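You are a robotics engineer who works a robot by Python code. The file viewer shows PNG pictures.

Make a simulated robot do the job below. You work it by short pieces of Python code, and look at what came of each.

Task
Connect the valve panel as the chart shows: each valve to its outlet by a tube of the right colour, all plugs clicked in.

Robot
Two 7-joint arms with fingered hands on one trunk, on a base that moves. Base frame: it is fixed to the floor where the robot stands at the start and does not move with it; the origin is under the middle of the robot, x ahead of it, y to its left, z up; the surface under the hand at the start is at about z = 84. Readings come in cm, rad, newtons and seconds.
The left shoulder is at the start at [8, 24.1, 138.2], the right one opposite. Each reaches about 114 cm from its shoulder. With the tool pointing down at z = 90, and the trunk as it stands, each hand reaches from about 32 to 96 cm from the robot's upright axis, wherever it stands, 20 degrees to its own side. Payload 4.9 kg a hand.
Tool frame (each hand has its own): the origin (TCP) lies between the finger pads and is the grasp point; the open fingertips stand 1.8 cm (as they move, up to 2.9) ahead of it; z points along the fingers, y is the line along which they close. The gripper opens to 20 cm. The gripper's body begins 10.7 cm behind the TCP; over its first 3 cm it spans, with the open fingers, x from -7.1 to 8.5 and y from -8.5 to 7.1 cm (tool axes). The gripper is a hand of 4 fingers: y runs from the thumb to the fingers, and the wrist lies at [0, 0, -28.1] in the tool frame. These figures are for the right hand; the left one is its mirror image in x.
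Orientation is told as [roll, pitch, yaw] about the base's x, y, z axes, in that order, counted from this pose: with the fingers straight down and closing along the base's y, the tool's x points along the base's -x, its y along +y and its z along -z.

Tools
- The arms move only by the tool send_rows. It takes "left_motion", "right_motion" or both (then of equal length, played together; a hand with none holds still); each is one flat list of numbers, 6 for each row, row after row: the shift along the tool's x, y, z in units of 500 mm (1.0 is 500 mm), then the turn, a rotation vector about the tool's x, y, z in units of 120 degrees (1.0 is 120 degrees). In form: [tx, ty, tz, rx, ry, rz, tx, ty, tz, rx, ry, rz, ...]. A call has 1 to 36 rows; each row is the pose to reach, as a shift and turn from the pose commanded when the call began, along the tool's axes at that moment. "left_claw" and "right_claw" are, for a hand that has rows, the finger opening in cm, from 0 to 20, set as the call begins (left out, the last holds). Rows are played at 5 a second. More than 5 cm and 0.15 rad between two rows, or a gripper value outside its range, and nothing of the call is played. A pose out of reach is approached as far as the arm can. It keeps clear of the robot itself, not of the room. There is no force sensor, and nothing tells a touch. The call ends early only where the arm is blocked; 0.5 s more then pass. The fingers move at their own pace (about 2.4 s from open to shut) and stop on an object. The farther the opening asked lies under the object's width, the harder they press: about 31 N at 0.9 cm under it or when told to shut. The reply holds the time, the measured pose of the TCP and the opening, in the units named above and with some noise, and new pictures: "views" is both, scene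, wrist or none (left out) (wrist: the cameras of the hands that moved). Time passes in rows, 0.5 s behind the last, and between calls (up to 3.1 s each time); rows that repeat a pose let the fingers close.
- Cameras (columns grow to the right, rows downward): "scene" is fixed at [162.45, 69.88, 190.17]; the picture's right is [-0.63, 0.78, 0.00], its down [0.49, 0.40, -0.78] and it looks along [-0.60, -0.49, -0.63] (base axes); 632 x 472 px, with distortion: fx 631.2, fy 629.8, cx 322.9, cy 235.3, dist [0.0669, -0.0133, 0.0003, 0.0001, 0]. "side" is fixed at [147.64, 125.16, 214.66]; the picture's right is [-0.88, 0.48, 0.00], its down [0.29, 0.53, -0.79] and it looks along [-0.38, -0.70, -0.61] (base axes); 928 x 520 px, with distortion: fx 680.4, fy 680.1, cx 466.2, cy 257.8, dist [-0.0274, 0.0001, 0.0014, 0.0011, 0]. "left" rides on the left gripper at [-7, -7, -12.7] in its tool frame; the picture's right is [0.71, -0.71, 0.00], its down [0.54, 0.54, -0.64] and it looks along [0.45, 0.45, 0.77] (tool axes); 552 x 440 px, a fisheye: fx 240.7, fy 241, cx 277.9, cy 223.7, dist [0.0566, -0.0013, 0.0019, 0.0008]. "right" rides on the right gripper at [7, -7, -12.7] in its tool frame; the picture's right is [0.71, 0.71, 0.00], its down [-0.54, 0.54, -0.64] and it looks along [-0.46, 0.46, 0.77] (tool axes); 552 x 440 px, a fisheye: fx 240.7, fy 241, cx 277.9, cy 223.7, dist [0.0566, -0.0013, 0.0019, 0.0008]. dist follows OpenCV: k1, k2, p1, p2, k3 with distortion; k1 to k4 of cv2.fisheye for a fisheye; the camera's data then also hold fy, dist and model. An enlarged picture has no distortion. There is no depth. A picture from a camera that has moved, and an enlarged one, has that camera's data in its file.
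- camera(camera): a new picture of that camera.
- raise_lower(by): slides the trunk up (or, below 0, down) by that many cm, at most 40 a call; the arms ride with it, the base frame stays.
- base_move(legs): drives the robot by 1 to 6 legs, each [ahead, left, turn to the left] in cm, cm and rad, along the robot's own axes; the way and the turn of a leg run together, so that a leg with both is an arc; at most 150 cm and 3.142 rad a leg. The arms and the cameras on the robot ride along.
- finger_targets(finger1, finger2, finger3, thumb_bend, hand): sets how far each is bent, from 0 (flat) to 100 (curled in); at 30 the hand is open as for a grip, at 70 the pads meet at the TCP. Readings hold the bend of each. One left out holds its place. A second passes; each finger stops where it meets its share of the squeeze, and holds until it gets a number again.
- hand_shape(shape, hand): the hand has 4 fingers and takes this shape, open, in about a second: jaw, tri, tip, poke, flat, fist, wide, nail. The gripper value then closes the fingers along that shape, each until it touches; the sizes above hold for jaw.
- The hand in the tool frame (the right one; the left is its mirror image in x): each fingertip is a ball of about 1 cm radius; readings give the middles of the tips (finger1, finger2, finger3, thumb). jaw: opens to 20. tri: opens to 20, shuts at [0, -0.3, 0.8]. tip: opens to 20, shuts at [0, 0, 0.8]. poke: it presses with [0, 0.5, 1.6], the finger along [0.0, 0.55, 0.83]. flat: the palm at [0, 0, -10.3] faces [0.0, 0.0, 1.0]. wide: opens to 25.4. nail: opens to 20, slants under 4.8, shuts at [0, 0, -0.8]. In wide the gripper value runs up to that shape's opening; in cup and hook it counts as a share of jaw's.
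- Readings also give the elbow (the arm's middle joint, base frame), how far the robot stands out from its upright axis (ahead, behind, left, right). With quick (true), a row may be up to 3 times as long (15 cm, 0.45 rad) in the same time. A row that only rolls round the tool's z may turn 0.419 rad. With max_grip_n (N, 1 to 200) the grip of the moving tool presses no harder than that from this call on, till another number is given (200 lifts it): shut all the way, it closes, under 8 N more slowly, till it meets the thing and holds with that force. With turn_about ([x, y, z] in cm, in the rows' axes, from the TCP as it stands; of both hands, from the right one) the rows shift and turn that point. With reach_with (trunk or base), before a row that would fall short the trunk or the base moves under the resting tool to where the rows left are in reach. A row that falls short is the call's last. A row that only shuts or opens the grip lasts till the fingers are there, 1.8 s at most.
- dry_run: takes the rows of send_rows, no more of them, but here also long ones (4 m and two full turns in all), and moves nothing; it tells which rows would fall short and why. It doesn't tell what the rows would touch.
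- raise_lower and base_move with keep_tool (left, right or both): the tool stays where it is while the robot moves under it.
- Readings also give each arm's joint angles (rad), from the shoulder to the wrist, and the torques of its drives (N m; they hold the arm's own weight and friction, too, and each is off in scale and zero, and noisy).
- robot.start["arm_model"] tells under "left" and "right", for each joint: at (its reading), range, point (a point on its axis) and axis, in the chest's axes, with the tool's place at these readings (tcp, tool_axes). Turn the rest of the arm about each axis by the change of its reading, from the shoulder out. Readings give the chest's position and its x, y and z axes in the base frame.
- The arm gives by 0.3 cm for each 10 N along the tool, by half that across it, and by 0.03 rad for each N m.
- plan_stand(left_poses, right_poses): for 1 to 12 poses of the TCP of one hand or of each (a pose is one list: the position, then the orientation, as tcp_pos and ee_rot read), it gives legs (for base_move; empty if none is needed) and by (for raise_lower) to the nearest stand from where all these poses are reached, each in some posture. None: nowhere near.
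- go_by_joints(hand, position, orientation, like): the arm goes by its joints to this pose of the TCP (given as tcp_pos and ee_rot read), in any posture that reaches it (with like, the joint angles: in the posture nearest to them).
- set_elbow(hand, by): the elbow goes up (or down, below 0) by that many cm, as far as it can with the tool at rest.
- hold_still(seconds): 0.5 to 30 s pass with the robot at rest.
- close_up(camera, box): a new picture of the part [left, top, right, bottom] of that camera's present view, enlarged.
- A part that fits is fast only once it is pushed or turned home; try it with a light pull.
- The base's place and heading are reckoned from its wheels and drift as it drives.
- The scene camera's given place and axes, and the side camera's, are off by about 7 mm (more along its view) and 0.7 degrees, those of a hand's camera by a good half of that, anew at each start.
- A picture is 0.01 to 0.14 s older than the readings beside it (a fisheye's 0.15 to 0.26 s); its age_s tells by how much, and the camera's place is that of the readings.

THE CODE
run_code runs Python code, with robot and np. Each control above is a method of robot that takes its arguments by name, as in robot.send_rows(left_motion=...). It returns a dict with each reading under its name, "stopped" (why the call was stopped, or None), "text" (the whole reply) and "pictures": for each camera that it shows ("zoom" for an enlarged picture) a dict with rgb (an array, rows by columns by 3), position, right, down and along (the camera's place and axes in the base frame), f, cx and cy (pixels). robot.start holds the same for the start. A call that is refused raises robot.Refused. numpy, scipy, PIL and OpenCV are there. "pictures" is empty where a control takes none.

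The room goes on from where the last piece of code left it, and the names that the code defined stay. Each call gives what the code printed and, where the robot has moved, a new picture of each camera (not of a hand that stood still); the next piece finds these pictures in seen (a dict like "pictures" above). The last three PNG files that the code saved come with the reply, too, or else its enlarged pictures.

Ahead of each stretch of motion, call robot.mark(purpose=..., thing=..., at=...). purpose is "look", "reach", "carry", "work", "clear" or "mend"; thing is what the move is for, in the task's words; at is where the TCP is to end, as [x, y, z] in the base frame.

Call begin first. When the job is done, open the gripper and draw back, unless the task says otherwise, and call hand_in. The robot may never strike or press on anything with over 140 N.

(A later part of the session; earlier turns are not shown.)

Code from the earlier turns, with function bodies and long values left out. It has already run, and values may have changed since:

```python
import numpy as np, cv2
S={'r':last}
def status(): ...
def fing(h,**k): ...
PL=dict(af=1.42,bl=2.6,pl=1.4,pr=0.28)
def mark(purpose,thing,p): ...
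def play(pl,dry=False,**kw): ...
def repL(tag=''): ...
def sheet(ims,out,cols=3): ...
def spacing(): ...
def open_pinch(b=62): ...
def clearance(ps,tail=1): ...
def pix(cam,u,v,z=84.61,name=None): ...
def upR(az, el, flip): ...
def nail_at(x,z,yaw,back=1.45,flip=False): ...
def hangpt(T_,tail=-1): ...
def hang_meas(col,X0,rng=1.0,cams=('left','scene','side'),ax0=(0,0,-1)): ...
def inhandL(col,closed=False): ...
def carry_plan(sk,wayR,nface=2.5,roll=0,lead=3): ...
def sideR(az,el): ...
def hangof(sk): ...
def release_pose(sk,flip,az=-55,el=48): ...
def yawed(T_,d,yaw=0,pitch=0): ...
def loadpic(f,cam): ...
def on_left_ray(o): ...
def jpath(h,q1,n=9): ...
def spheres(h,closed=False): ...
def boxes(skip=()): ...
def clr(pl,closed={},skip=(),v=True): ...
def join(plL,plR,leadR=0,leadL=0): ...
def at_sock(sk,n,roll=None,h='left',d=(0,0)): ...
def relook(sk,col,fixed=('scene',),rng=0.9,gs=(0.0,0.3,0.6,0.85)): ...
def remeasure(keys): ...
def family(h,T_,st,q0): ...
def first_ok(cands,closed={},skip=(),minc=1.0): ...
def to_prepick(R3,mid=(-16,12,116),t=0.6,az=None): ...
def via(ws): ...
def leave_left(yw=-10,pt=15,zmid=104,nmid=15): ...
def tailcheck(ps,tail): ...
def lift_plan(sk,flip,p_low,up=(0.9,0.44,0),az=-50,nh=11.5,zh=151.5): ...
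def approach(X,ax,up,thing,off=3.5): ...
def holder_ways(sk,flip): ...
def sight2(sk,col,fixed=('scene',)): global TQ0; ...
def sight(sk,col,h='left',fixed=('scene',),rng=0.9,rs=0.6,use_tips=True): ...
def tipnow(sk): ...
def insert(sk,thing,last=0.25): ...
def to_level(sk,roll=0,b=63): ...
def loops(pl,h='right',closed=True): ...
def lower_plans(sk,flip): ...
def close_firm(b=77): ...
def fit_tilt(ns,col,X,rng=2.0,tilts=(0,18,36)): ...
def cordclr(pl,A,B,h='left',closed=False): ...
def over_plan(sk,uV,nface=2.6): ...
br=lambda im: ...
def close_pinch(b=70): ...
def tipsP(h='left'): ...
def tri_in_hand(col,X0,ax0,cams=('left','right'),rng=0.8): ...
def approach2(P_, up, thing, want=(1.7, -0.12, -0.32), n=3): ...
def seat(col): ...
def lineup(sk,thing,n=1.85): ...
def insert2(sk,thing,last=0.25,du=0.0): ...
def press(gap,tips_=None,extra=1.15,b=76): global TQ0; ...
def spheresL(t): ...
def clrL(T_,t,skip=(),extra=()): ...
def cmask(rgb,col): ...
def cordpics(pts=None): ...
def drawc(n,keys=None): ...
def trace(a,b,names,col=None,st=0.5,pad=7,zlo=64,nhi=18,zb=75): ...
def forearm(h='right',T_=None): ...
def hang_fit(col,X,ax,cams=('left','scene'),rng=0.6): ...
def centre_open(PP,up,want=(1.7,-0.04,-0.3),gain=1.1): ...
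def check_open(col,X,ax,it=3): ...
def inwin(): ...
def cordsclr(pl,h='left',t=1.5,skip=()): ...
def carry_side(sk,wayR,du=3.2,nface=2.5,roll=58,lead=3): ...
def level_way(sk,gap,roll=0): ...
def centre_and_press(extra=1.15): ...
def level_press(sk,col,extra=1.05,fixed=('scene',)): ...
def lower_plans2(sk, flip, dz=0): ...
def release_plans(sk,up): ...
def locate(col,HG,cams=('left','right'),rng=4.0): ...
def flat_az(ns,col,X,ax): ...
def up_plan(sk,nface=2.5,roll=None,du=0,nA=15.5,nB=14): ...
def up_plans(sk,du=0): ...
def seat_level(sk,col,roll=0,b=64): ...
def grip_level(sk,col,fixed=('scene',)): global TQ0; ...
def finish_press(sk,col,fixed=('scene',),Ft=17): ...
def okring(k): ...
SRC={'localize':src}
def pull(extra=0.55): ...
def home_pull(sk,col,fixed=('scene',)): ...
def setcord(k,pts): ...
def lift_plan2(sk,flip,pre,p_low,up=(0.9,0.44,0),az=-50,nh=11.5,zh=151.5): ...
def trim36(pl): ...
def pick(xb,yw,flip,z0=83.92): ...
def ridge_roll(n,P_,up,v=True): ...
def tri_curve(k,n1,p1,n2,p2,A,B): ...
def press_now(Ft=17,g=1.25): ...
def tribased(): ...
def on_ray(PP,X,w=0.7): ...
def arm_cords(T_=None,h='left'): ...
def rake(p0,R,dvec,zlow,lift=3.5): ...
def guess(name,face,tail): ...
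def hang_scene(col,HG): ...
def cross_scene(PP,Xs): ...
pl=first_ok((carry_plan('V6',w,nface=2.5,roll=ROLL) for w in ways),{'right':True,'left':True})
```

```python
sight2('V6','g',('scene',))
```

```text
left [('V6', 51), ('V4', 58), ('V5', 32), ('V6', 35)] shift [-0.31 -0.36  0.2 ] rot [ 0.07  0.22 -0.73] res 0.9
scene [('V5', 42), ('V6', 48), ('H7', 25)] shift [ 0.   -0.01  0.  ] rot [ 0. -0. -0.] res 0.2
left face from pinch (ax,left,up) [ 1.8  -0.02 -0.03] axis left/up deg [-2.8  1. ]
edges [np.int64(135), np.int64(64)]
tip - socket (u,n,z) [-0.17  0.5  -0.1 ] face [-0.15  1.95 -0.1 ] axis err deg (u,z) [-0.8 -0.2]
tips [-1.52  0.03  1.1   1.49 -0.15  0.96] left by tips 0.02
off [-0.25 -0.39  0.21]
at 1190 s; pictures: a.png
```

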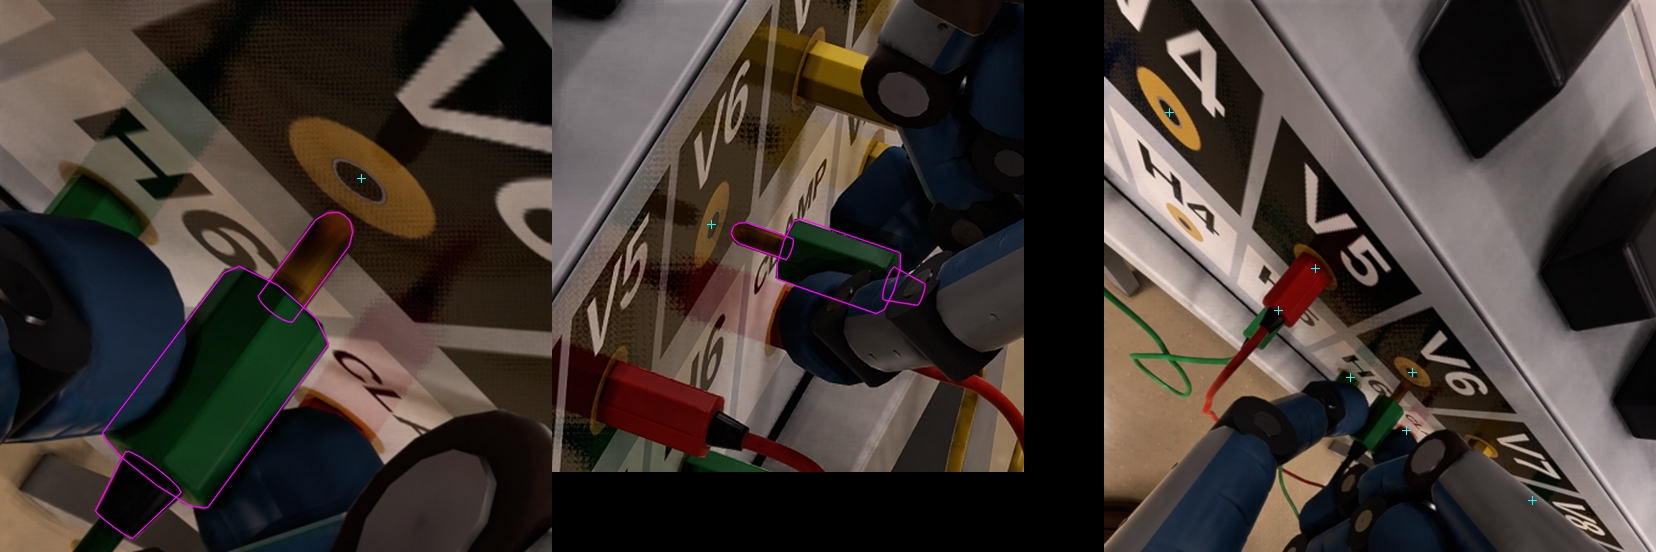

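```python
import inspect
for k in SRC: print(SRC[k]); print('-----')
ok=insert2('V6','green tube'); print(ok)
```

```text
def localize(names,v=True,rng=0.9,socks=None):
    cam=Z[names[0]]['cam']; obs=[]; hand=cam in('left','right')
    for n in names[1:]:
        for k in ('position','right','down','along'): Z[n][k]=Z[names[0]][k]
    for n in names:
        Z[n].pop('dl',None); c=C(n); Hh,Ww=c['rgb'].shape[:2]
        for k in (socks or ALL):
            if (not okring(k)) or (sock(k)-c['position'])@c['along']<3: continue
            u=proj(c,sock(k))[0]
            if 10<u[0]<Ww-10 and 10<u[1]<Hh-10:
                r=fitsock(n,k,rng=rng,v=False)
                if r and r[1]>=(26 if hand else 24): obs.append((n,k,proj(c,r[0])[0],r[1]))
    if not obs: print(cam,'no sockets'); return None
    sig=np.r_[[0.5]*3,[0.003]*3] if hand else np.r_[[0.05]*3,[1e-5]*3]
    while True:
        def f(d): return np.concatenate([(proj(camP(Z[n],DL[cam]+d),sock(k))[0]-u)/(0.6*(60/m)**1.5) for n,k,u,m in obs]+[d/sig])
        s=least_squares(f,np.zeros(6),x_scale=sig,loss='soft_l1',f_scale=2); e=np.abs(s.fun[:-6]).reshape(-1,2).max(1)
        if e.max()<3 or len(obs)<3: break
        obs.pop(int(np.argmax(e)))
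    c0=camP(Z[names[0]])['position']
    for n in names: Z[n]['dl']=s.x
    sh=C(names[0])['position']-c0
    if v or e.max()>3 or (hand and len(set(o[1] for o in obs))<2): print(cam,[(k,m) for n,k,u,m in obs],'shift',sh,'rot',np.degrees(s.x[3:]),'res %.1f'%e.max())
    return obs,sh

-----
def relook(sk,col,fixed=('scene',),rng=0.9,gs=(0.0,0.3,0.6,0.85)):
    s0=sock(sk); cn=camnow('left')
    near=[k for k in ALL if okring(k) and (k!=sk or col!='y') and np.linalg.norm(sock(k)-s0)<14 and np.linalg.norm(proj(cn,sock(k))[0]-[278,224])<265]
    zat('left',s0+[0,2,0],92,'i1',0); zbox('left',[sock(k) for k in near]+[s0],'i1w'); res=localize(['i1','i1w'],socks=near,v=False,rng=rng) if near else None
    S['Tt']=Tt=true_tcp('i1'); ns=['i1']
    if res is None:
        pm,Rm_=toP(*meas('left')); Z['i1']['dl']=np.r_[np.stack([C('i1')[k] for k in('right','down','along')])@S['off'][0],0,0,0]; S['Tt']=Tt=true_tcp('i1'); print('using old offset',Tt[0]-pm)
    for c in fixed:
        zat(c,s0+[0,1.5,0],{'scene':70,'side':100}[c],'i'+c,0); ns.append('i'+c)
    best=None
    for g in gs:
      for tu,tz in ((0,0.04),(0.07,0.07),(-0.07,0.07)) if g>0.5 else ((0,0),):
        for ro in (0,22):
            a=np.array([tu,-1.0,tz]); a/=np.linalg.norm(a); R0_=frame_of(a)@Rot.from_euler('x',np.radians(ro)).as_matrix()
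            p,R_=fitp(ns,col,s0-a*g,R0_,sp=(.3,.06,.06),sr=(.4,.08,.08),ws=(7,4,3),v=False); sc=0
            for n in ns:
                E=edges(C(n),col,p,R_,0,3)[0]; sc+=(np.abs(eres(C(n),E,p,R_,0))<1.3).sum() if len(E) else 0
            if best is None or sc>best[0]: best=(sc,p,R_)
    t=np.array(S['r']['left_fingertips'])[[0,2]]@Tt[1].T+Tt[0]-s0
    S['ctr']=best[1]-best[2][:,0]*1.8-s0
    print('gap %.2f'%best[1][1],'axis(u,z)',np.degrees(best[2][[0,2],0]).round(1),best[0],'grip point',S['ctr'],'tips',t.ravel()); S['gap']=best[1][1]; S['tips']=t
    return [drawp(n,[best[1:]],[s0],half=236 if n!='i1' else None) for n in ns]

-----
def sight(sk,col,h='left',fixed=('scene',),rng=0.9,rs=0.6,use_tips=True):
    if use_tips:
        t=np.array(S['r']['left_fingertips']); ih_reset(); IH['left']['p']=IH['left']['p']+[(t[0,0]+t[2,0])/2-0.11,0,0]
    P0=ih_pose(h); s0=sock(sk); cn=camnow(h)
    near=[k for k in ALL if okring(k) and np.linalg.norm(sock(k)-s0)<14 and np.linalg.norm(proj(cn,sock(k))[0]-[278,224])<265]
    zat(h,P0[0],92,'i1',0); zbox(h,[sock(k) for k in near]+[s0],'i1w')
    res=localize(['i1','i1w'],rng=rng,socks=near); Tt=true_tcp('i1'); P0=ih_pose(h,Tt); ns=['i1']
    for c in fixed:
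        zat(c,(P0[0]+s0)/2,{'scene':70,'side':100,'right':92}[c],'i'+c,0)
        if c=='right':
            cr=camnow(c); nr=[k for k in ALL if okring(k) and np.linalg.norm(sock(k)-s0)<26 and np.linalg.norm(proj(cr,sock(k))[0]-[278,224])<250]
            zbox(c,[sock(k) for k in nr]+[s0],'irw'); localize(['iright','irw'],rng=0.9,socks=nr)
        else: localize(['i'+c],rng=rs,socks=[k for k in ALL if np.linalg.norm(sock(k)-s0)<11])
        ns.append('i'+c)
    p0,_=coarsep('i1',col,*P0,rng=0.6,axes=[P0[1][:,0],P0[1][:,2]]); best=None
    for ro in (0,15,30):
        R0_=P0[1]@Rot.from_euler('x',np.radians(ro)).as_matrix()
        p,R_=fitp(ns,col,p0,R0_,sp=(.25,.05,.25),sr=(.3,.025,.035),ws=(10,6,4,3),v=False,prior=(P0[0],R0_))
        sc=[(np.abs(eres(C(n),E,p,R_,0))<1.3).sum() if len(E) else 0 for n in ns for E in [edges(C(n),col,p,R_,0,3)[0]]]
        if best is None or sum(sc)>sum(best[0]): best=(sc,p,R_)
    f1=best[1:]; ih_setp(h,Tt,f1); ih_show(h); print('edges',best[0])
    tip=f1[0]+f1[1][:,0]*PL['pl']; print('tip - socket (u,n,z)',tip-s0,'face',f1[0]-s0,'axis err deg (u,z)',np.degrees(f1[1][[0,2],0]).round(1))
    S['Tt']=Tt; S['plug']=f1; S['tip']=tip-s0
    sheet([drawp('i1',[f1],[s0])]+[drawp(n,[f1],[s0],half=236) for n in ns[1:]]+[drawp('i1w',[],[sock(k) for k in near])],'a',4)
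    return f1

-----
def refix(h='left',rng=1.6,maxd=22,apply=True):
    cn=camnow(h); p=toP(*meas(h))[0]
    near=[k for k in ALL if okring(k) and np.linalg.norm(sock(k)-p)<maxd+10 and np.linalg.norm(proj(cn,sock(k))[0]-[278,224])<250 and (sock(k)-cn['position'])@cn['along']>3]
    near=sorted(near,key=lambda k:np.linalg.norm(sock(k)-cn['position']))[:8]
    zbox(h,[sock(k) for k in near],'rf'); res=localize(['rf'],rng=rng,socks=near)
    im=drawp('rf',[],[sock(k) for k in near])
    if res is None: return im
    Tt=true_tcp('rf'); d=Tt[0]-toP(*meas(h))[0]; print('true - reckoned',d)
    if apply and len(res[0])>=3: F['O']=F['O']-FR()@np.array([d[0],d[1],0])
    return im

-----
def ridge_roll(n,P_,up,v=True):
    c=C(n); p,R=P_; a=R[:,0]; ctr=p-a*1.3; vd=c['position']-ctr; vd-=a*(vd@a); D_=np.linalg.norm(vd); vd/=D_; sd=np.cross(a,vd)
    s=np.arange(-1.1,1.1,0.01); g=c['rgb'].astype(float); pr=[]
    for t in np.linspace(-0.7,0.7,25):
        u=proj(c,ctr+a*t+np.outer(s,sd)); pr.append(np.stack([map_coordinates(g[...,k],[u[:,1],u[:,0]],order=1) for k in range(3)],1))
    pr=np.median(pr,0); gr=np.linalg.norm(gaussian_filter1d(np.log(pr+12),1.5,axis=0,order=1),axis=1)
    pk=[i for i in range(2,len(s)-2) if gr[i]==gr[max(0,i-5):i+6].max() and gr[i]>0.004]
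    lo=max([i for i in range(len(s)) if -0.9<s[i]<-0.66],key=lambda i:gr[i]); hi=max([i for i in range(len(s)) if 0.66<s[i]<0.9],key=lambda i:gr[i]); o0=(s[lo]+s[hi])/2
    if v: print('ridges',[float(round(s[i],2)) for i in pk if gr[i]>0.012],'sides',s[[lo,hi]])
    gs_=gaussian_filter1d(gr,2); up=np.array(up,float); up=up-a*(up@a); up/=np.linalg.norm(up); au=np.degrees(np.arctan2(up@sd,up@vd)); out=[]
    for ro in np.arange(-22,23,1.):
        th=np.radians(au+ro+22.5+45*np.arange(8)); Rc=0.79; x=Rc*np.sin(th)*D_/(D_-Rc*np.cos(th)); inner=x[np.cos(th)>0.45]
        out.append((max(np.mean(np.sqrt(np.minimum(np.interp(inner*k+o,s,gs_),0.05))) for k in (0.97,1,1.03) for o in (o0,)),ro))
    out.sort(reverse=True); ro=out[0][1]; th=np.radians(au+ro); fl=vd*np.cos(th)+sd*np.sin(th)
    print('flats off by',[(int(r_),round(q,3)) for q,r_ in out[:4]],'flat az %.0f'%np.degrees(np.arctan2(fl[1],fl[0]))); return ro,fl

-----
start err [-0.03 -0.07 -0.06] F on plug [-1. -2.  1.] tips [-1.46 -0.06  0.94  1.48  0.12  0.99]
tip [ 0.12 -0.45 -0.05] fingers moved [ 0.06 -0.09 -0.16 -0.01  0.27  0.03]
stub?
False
at 1191 s; pictures: scene, left, side
```

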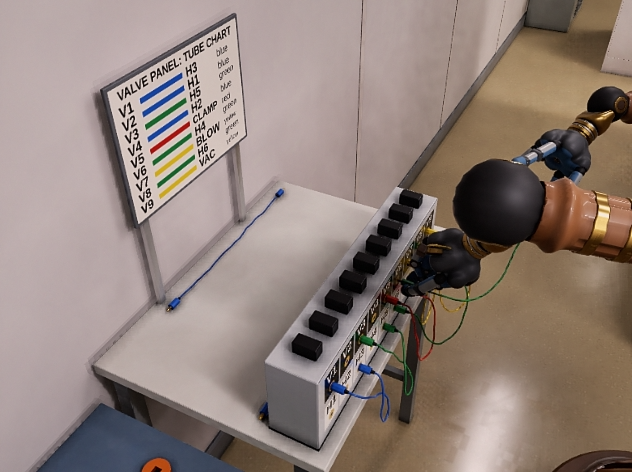

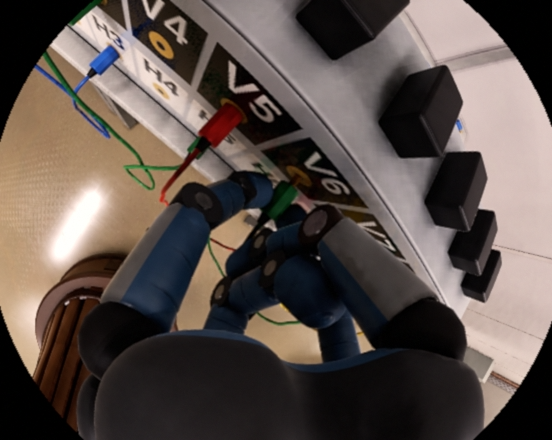

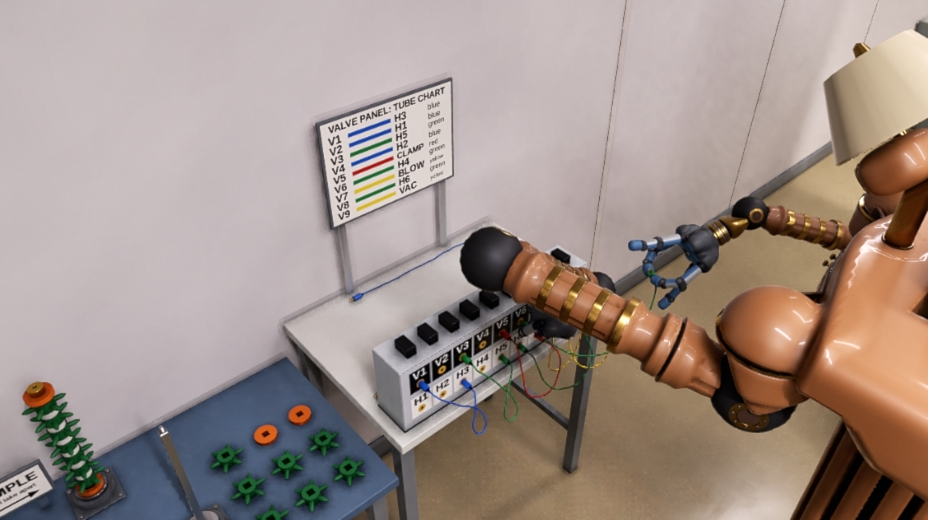

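```python
ims=relook('V6','g',gs=(0.85,1.1,1.3,1.5)); sheet(ims,'b',2); repL(); print(PL)
```

```text
gap 1.05 axis(u,z) [0.5 4.6] 169 grip point [-0.01  2.85 -0.2 ] tips [ 1.45  2.77 -0.01 -1.49  2.72 -0.17]
 err [-0.03 -0.07 -0.06] F on plug [-1. -2.  1.] tips [-1.46 -0.06  0.94  1.48  0.12  0.99]
{'af': np.float64(1.4723727653620056), 'bl': np.float64(2.5729957447977), 'pl': np.float64(1.4445727291391828), 'pr': np.float64(0.2715693619245171), 'ch': np.float64(0.03612723716440835)}
at 1192 s; pictures: b.png
```

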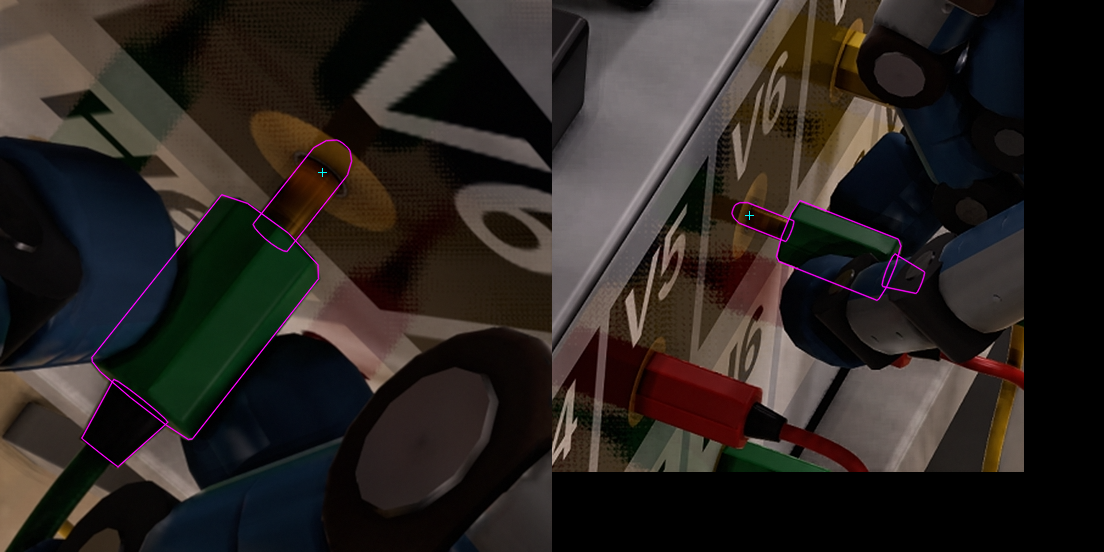

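```python
play({'left':S['rest']}); repL('in'); print('tip',tipnow('V6'))
```

```text
in err [-0.01  0.16  0.07] F on plug [-0. -6.  1.] tips [-1.48  0.23  0.97  1.51  0.23  0.88]
tip [ 0.15 -1.02  0.29]
at 1193 s; pictures: scene, left, side
```

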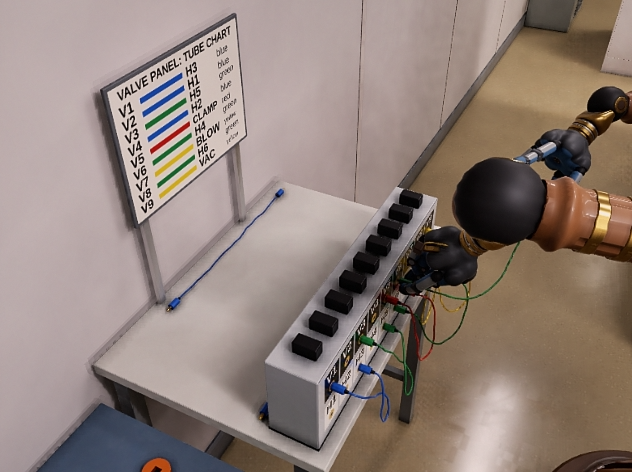

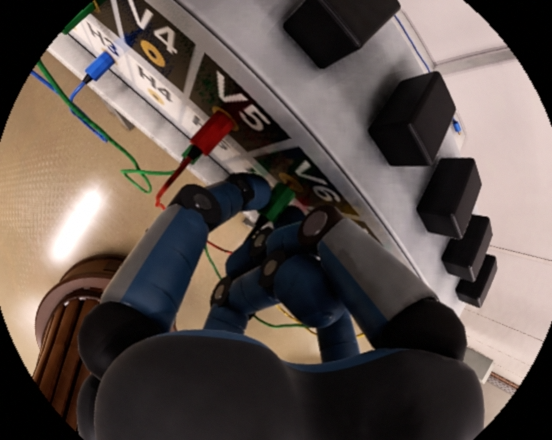

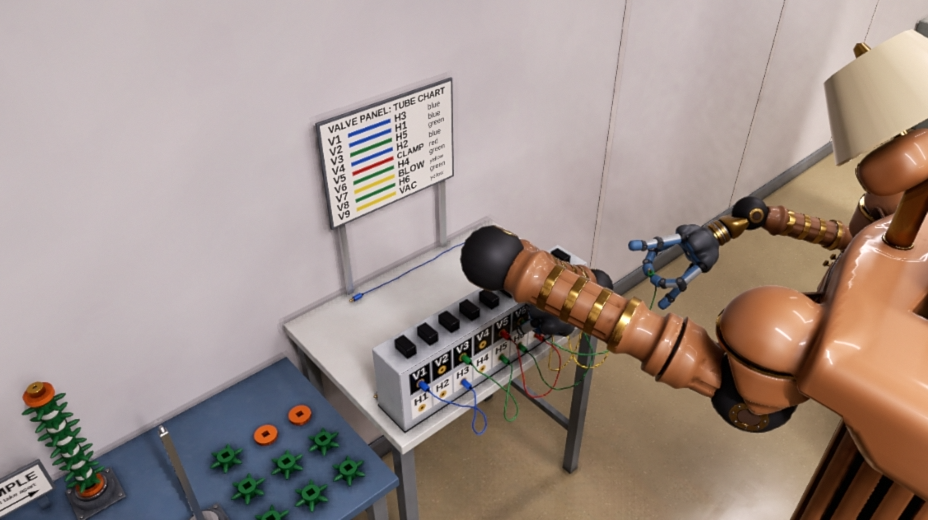

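```python
ims=relook('V6','g',gs=(0.6,0.85,1.1)); sheet(ims,'b',2); repL(); print(spacing())
```

```text
left [('V4', 48)] shift [-0.12 -0.29  0.06] rot [0.   0.01 0.01] res 0.0
gap 0.69 axis(u,z) [-1.4  3.9] 120 grip point [ 0.16  2.49 -0.14] tips [ 1.52  2.45 -0.16 -1.47  2.39 -0.12]
 err [-0.01  0.16  0.07] F on plug [-0. -6.  1.] tips [-1.48  0.23  0.97  1.51  0.23  0.88]
2.9913542083812144
at 1193 s; pictures: b.png
```

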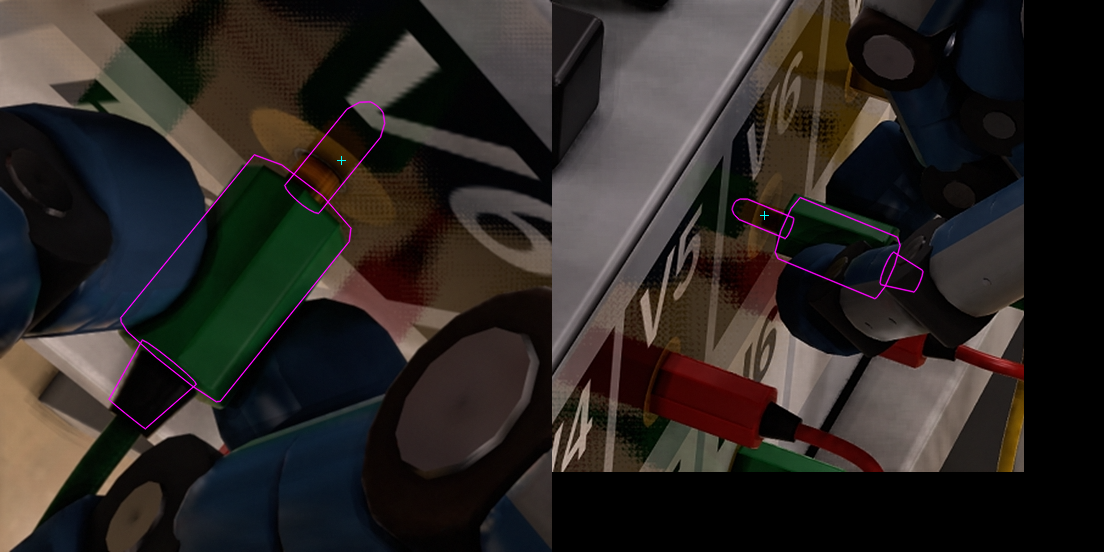

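```python
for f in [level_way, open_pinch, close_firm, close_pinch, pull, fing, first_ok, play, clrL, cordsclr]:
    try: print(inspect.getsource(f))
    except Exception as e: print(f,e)
mark('work','green tube',at_sock('V6',0.0)[0])
seat_level('V6','g',roll=0,b=64)
```

```text
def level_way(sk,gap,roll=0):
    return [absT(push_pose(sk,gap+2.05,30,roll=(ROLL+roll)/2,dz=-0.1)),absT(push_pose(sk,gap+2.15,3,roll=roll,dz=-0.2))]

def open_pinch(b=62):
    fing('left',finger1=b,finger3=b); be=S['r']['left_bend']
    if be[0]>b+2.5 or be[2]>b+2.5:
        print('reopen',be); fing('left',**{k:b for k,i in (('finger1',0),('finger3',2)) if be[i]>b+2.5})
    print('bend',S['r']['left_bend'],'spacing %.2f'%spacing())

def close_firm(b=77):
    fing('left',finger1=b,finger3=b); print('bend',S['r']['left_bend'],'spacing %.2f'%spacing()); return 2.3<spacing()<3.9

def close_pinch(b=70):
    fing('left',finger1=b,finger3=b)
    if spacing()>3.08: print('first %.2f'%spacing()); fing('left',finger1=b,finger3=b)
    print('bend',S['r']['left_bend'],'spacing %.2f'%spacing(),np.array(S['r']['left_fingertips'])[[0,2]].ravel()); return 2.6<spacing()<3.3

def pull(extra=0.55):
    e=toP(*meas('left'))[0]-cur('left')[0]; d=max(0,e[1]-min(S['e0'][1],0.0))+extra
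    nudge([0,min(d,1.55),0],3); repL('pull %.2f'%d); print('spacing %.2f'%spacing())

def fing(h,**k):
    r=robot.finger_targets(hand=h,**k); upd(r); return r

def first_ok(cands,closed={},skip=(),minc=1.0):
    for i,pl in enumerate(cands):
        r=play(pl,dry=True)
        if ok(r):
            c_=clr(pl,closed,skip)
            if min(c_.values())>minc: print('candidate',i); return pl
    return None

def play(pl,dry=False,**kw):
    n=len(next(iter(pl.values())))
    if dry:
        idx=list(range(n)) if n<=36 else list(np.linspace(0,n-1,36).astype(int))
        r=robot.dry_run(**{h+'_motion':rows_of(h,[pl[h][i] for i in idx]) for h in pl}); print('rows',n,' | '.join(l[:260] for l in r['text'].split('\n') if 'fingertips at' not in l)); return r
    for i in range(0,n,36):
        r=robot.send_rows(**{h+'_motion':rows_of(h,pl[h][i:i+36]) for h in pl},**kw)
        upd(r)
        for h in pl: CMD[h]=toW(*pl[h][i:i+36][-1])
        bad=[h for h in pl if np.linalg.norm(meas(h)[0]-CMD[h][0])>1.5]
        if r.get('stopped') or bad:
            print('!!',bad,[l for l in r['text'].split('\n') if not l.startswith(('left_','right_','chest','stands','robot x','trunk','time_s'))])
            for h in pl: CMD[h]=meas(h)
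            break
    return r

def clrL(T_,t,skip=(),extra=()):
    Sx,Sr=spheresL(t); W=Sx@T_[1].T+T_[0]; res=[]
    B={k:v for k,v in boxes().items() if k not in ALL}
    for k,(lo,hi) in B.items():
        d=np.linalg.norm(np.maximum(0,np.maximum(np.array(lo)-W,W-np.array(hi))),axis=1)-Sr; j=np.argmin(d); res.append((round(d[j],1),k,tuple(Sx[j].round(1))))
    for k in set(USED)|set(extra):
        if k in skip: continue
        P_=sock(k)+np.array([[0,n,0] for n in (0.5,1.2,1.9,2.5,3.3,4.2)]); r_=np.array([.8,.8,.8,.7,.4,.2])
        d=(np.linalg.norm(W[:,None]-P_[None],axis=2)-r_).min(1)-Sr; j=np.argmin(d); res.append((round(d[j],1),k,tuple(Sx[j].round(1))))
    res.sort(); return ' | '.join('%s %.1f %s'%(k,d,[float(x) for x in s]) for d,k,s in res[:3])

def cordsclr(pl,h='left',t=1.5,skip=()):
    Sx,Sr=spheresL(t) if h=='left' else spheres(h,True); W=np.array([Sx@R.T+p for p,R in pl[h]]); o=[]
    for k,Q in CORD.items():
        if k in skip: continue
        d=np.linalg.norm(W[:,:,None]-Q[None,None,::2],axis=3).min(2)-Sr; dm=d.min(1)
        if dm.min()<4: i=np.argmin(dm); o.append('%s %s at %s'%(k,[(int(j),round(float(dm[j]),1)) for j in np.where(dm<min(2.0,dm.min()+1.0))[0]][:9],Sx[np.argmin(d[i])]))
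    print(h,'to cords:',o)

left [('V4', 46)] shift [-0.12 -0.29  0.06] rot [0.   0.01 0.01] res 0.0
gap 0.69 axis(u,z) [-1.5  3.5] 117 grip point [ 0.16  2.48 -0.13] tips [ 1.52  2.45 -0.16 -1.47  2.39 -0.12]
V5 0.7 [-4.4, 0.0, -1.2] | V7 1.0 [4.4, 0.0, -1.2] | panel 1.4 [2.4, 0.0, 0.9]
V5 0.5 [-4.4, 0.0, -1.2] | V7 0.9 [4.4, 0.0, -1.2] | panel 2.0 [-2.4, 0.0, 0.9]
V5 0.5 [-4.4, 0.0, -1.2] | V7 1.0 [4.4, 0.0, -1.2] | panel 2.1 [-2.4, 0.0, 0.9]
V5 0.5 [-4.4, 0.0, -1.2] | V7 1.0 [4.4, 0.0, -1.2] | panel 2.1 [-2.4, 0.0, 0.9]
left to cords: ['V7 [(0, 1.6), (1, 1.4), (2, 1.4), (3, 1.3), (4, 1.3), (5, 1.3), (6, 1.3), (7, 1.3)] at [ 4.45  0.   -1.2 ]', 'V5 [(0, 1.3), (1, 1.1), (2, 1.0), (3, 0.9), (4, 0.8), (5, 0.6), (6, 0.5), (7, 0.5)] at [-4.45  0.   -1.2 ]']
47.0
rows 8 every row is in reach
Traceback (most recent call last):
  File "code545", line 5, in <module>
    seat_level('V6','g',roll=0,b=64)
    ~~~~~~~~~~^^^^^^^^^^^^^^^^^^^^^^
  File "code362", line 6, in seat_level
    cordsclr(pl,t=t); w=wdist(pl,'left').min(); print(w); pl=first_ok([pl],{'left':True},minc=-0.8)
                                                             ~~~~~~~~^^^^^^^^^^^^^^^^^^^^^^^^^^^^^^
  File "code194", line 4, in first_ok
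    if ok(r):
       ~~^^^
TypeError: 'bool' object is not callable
at 1193 s; pictures: scene, side, b.png
```

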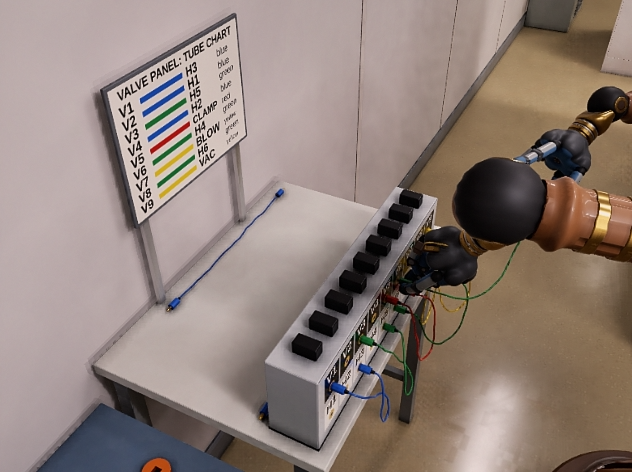

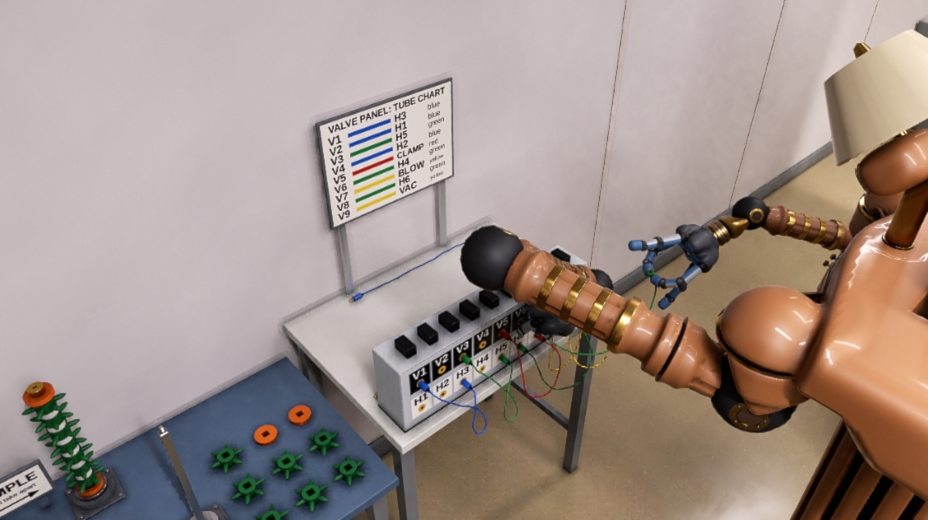

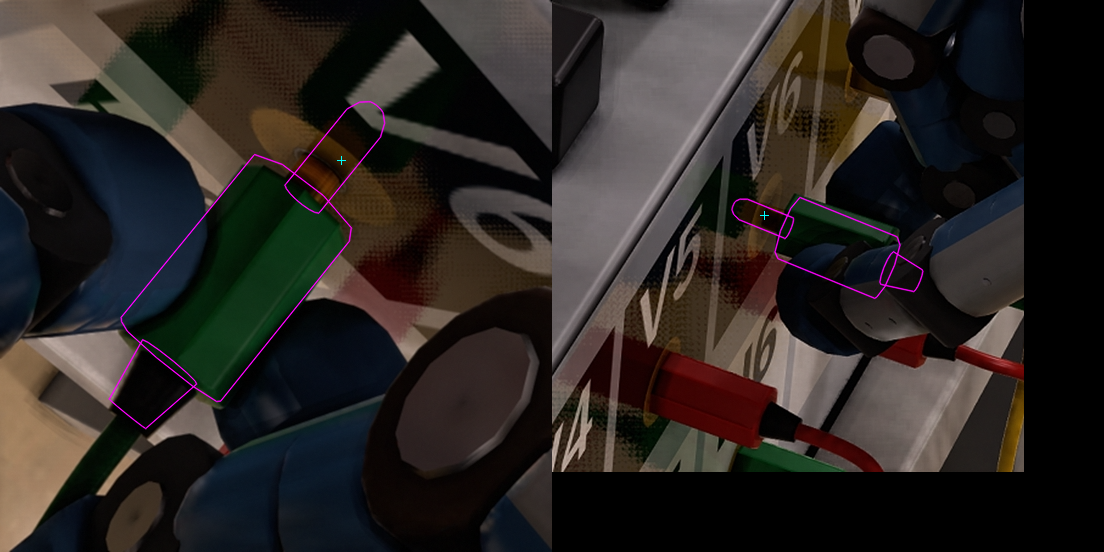

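```python
import linecache,re
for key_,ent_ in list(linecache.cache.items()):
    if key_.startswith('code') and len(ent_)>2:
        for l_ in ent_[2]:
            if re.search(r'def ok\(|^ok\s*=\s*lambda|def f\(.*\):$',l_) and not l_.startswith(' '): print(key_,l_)
def ok(r): return 'every row is in reach' in r['text']
```

```text
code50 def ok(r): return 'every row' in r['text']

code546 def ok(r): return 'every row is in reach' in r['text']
at 1193 s; pictures: none, as the robot has not moved
```

```python
def ok(r): return 'every row' in r['text']
mark('work','green tube',at_sock('V6',0.0)[0])
seat_level('V6','g',roll=0,b=64)
```

```text
left [('V4', 49)] shift [-0.12 -0.29  0.06] rot [0.   0.01 0.01] res 0.0
gap 0.77 axis(u,z) [-0.6  6.3] 118 grip point [ 0.12  2.56 -0.26] tips [ 1.52  2.45 -0.16 -1.47  2.39 -0.12]
V5 0.7 [-4.4, 0.0, -1.2] | V7 1.0 [4.4, 0.0, -1.2] | panel 1.4 [2.4, 0.0, 0.9]
V5 0.5 [-4.4, 0.0, -1.2] | V7 1.0 [4.4, 0.0, -1.2] | panel 2.0 [-2.4, 0.0, 0.9]
V5 0.5 [-4.4, 0.0, -1.2] | V7 1.0 [4.4, 0.0, -1.2] | panel 2.1 [-2.4, 0.0, 0.9]
V5 0.5 [-4.4, 0.0, -1.2] | V7 1.0 [4.4, 0.0, -1.2] | panel 2.1 [-2.4, 0.0, 0.9]
left to cords: ['V7 [(0, 1.6), (1, 1.5), (2, 1.4), (3, 1.3), (4, 1.3), (5, 1.3), (6, 1.3), (7, 1.3)] at [ 4.45  0.   -1.2 ]', 'V5 [(0, 1.3), (1, 1.1), (2, 1.0), (3, 0.9), (4, 0.8), (5, 0.6), (6, 0.5), (7, 0.5)] at [-4.45  0.   -1.2 ]']
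47.0
rows 8 every row is in reach
left V5 0.7 (row 0, at [-3.5  0.  -1.2]); V7 1.2 (row 0, at [ 3.5  0.  -1.2]); panel 1.5 (row 0, at [1.5 0.  0.9])
candidate 0
bend [64.0, 100.0, 64.0, 93.0] spacing 4.87
t 1196.4 base [-13.13  72.26] -90.0 chest z 137.39
left tcp [-6.21  4.15 97.1 ] err [-0.07  0.01 -0.08] [-0.01  0.09 -0.11] elbow [ 27.17  24.74 122.88] q [ 0.45  1.31 -2.41  2.02 -0.49 -1.81 -0.98] bend [64.0, 100.0, 64.0, 93.0]
right tcp [-30.3   19.88 110.81] err [ 0.1  -0.12 -0.19] [-0.14 -0.24 -0.06] elbow [-77.14  63.02 117.09] q [ 1.65  1.11 -1.74  2.41  1.59 -0.84 -2.09] bend [26.0, 73.0, 19.0, 63.0]
at 1197 s; pictures: scene, left, side, b.png
```

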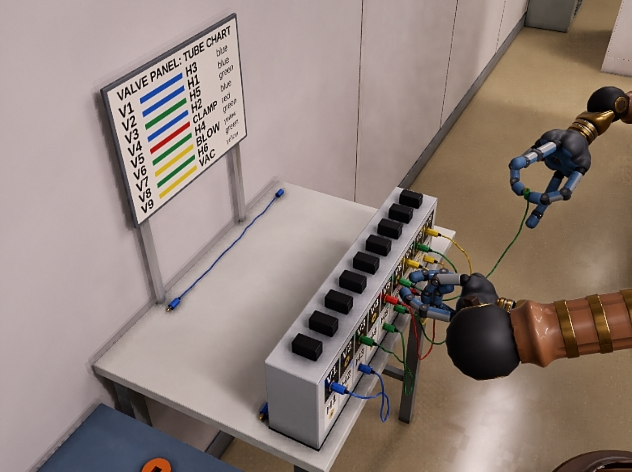

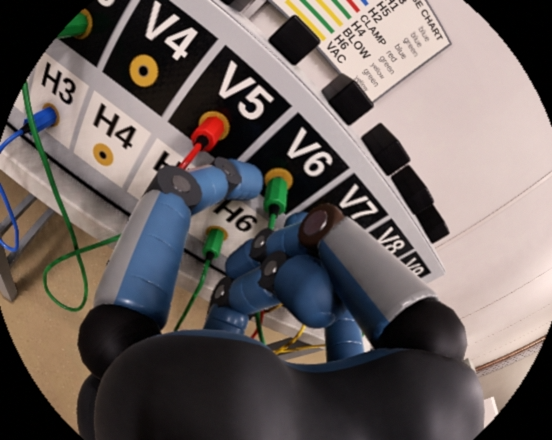

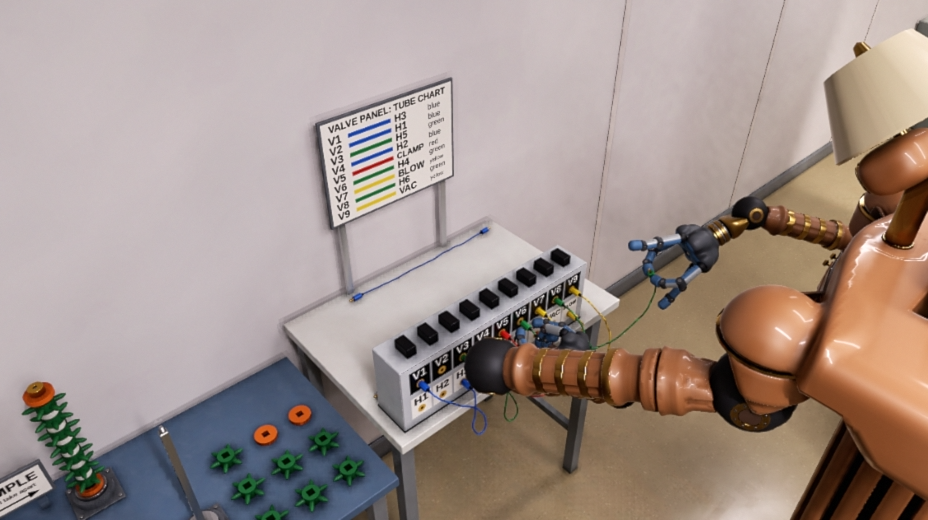

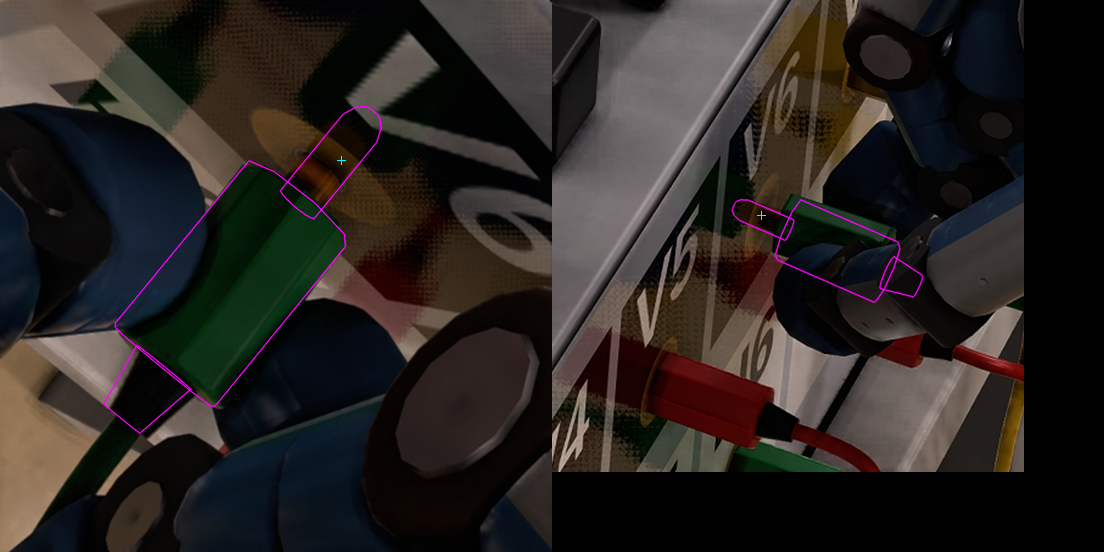

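```python
grip_level('V6','g',fixed=('scene','side'))
```

```text
gap 0.83 axis(u,z) [-1.4  2.8] 238 grip point [ 0.11  2.63 -0.1 ] tips [ 2.41  2.82 -0.26 -2.46  2.97 -0.23]
bend [69.0, 100.0, 69.0, 93.0] spacing 2.79
start err [-0.    0.31 -0.07] F on plug [ 0. -8.  2.] tips [-1.53  0.08  0.59  1.42  0.14  0.55]
e0 [-0.04 -0.25 -0.04]
at 1210 s; pictures: scene, left, side, b.png
```

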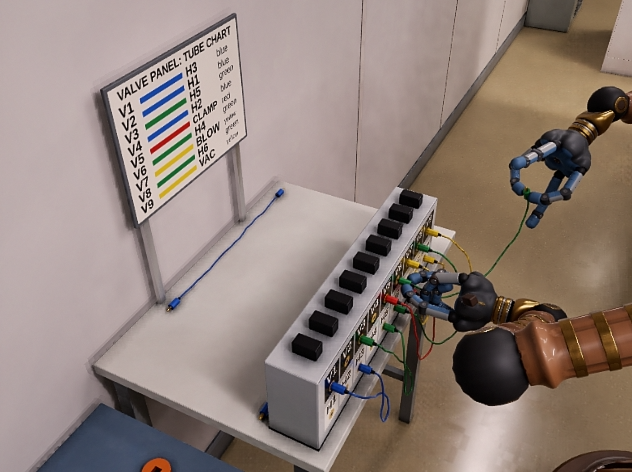

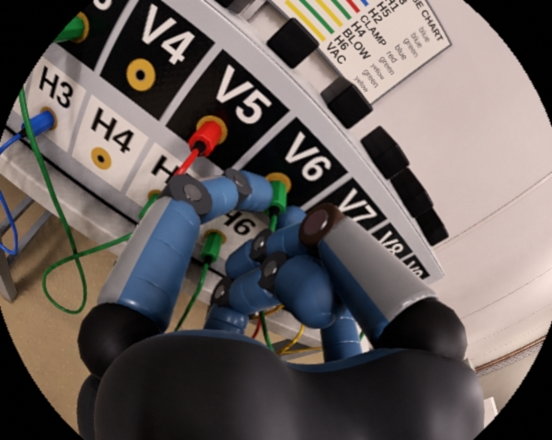

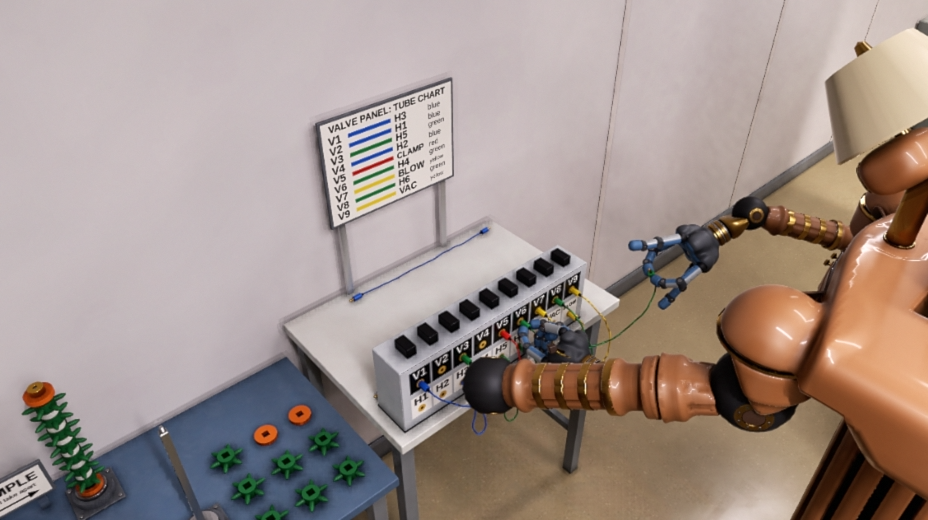

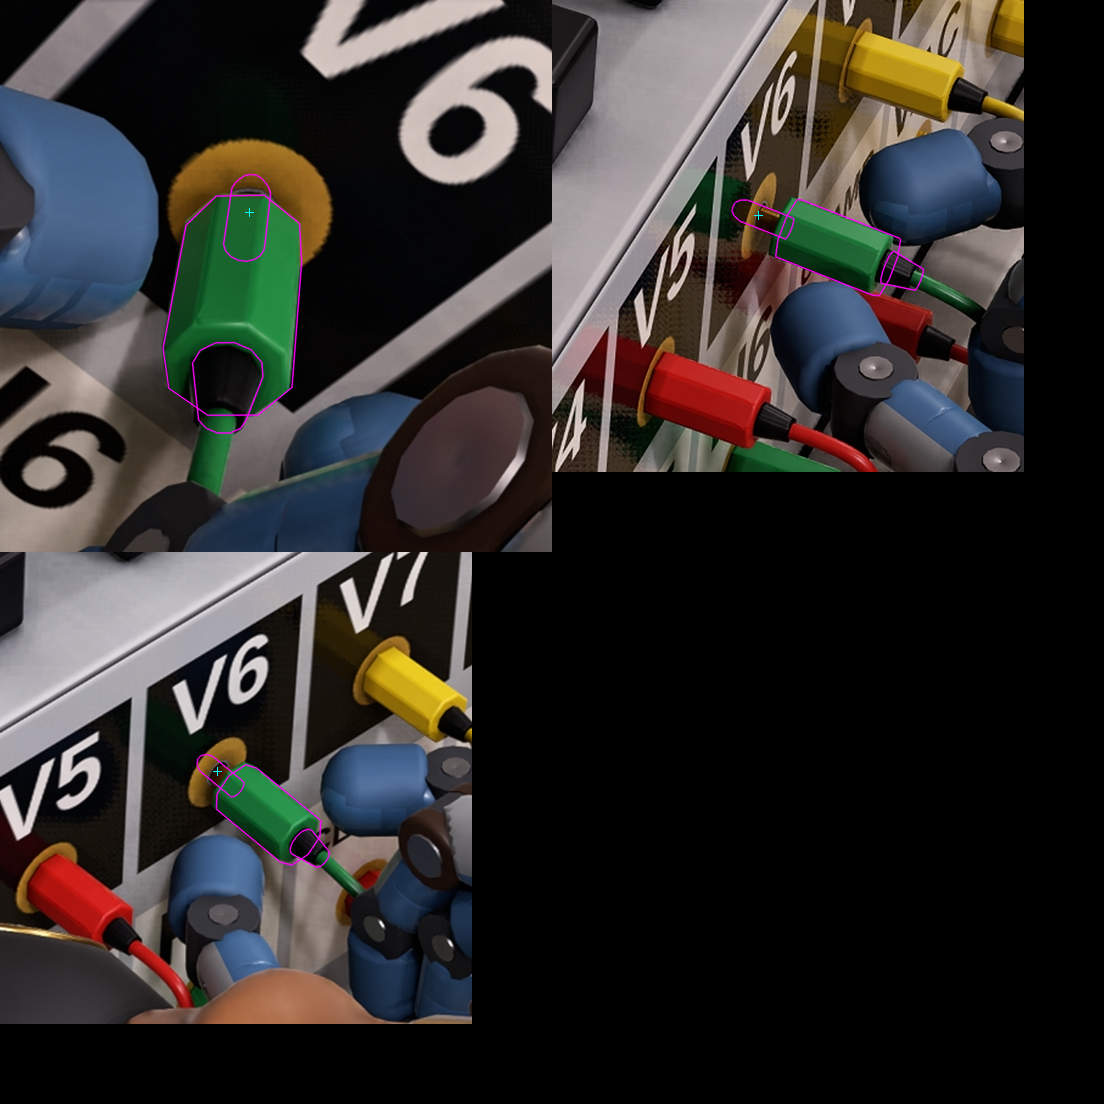

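```python
ims=relook('V6','g',gs=(0.35,0.6),fixed=('scene','side')); sheet(ims,'b',3)
if 0.3<S['gap']<0.8 and np.abs(S['ctr'][[0,2]]).max()<0.3: press_now()
```

```text
gap 0.54 axis(u,z) [-2.8 -2.1] 154 grip point [0.07 2.34 0.03] tips [ 1.52  2.92 -0.09 -1.43  3.01 -0.14]
push [-0.09 -1.06 -0.04] from F 8
push err [-0.05  0.75  0.  ] F on plug [ -3. -15.   2.] tips [-1.52  0.17  0.48  1.35  0.03  0.43]
spacing 2.87
at 1216 s; pictures: scene, left, side, b.png
```

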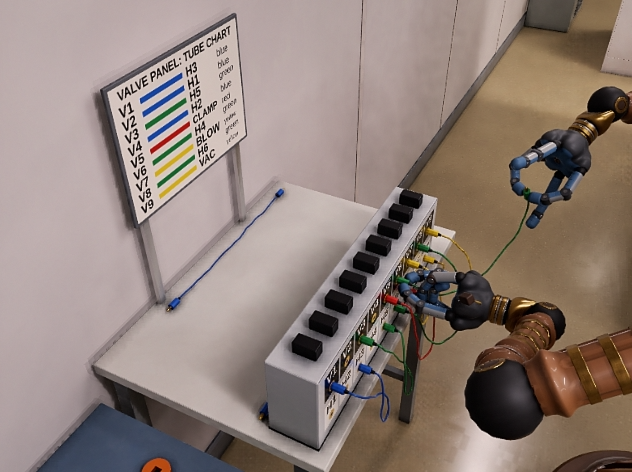

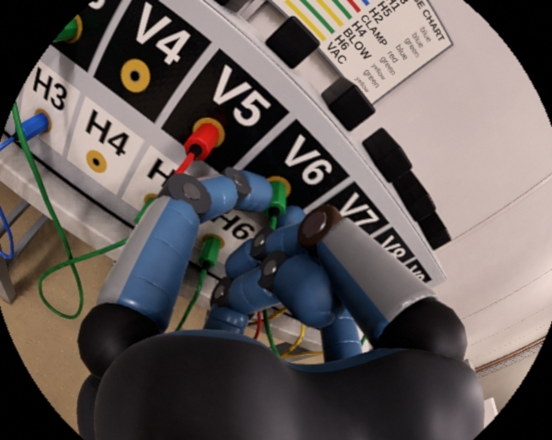

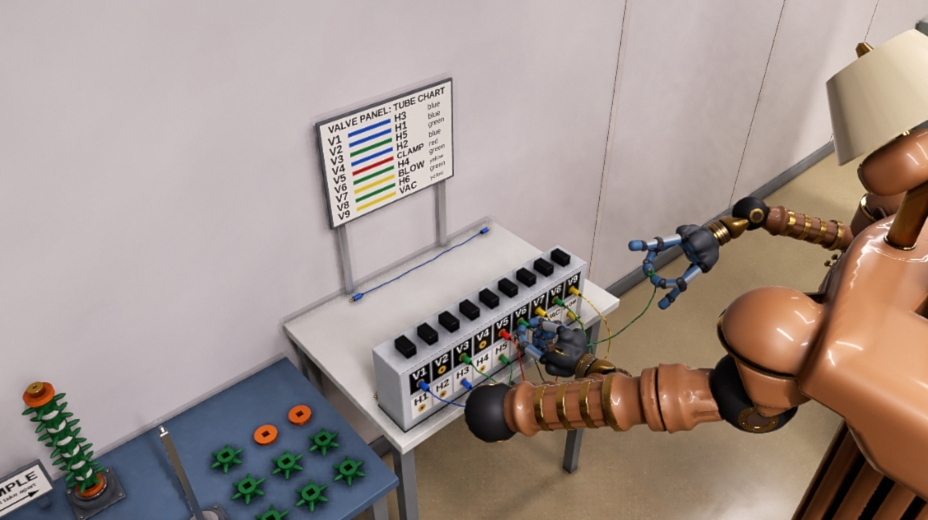

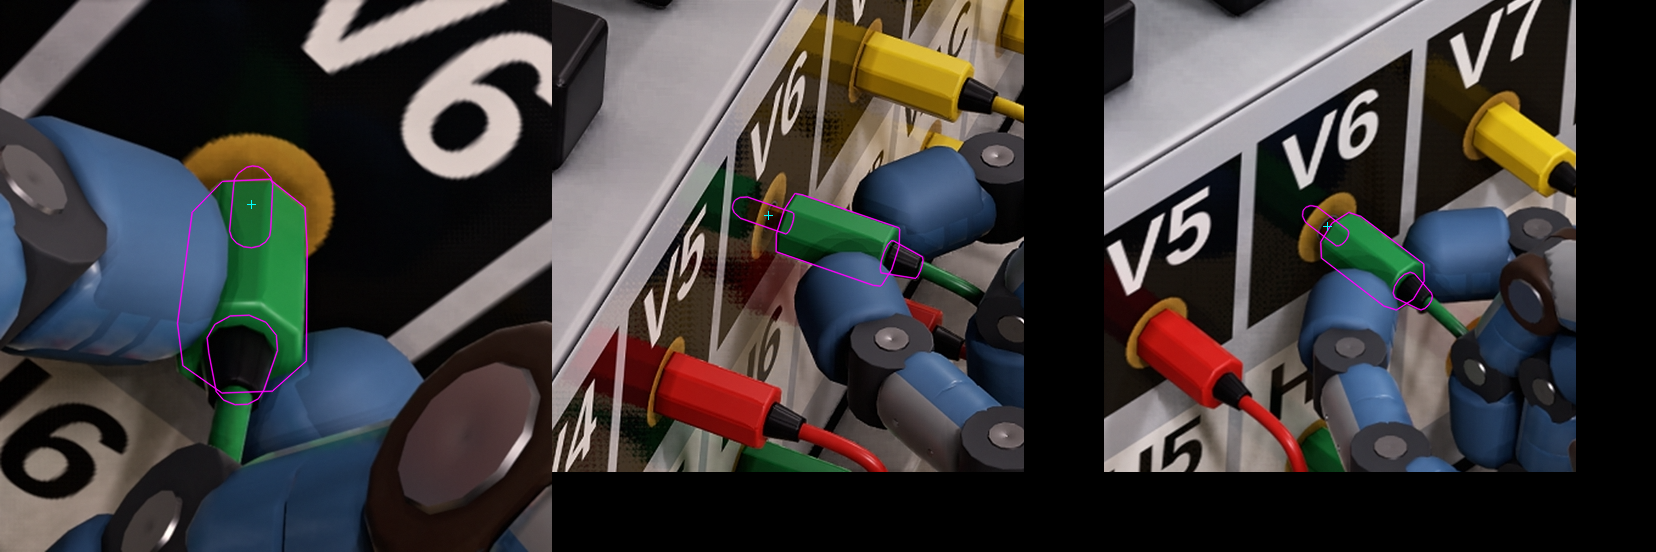

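```python
home_pull('V6','g',fixed=('scene','side'))
```

```text
gap 0.02 axis(u,z) [1.6 2. ] 127 grip point [-0.06  1.82 -0.08] tips [ 1.43  2.37 -0.2  -1.44  2.45 -0.06]
 err [-0.05  0.75  0.  ] F on plug [ -3. -15.   2.] tips [-1.52  0.17  0.48  1.35  0.03  0.43]
pull 1.57 err [ 0.09 -0.19  0.1 ] F on plug [-1.  7.  1.] tips [-1.42  0.03  0.56  1.33 -0.01  0.63]
spacing 2.75
at 1228 s; pictures: scene, left, side, b.png
```

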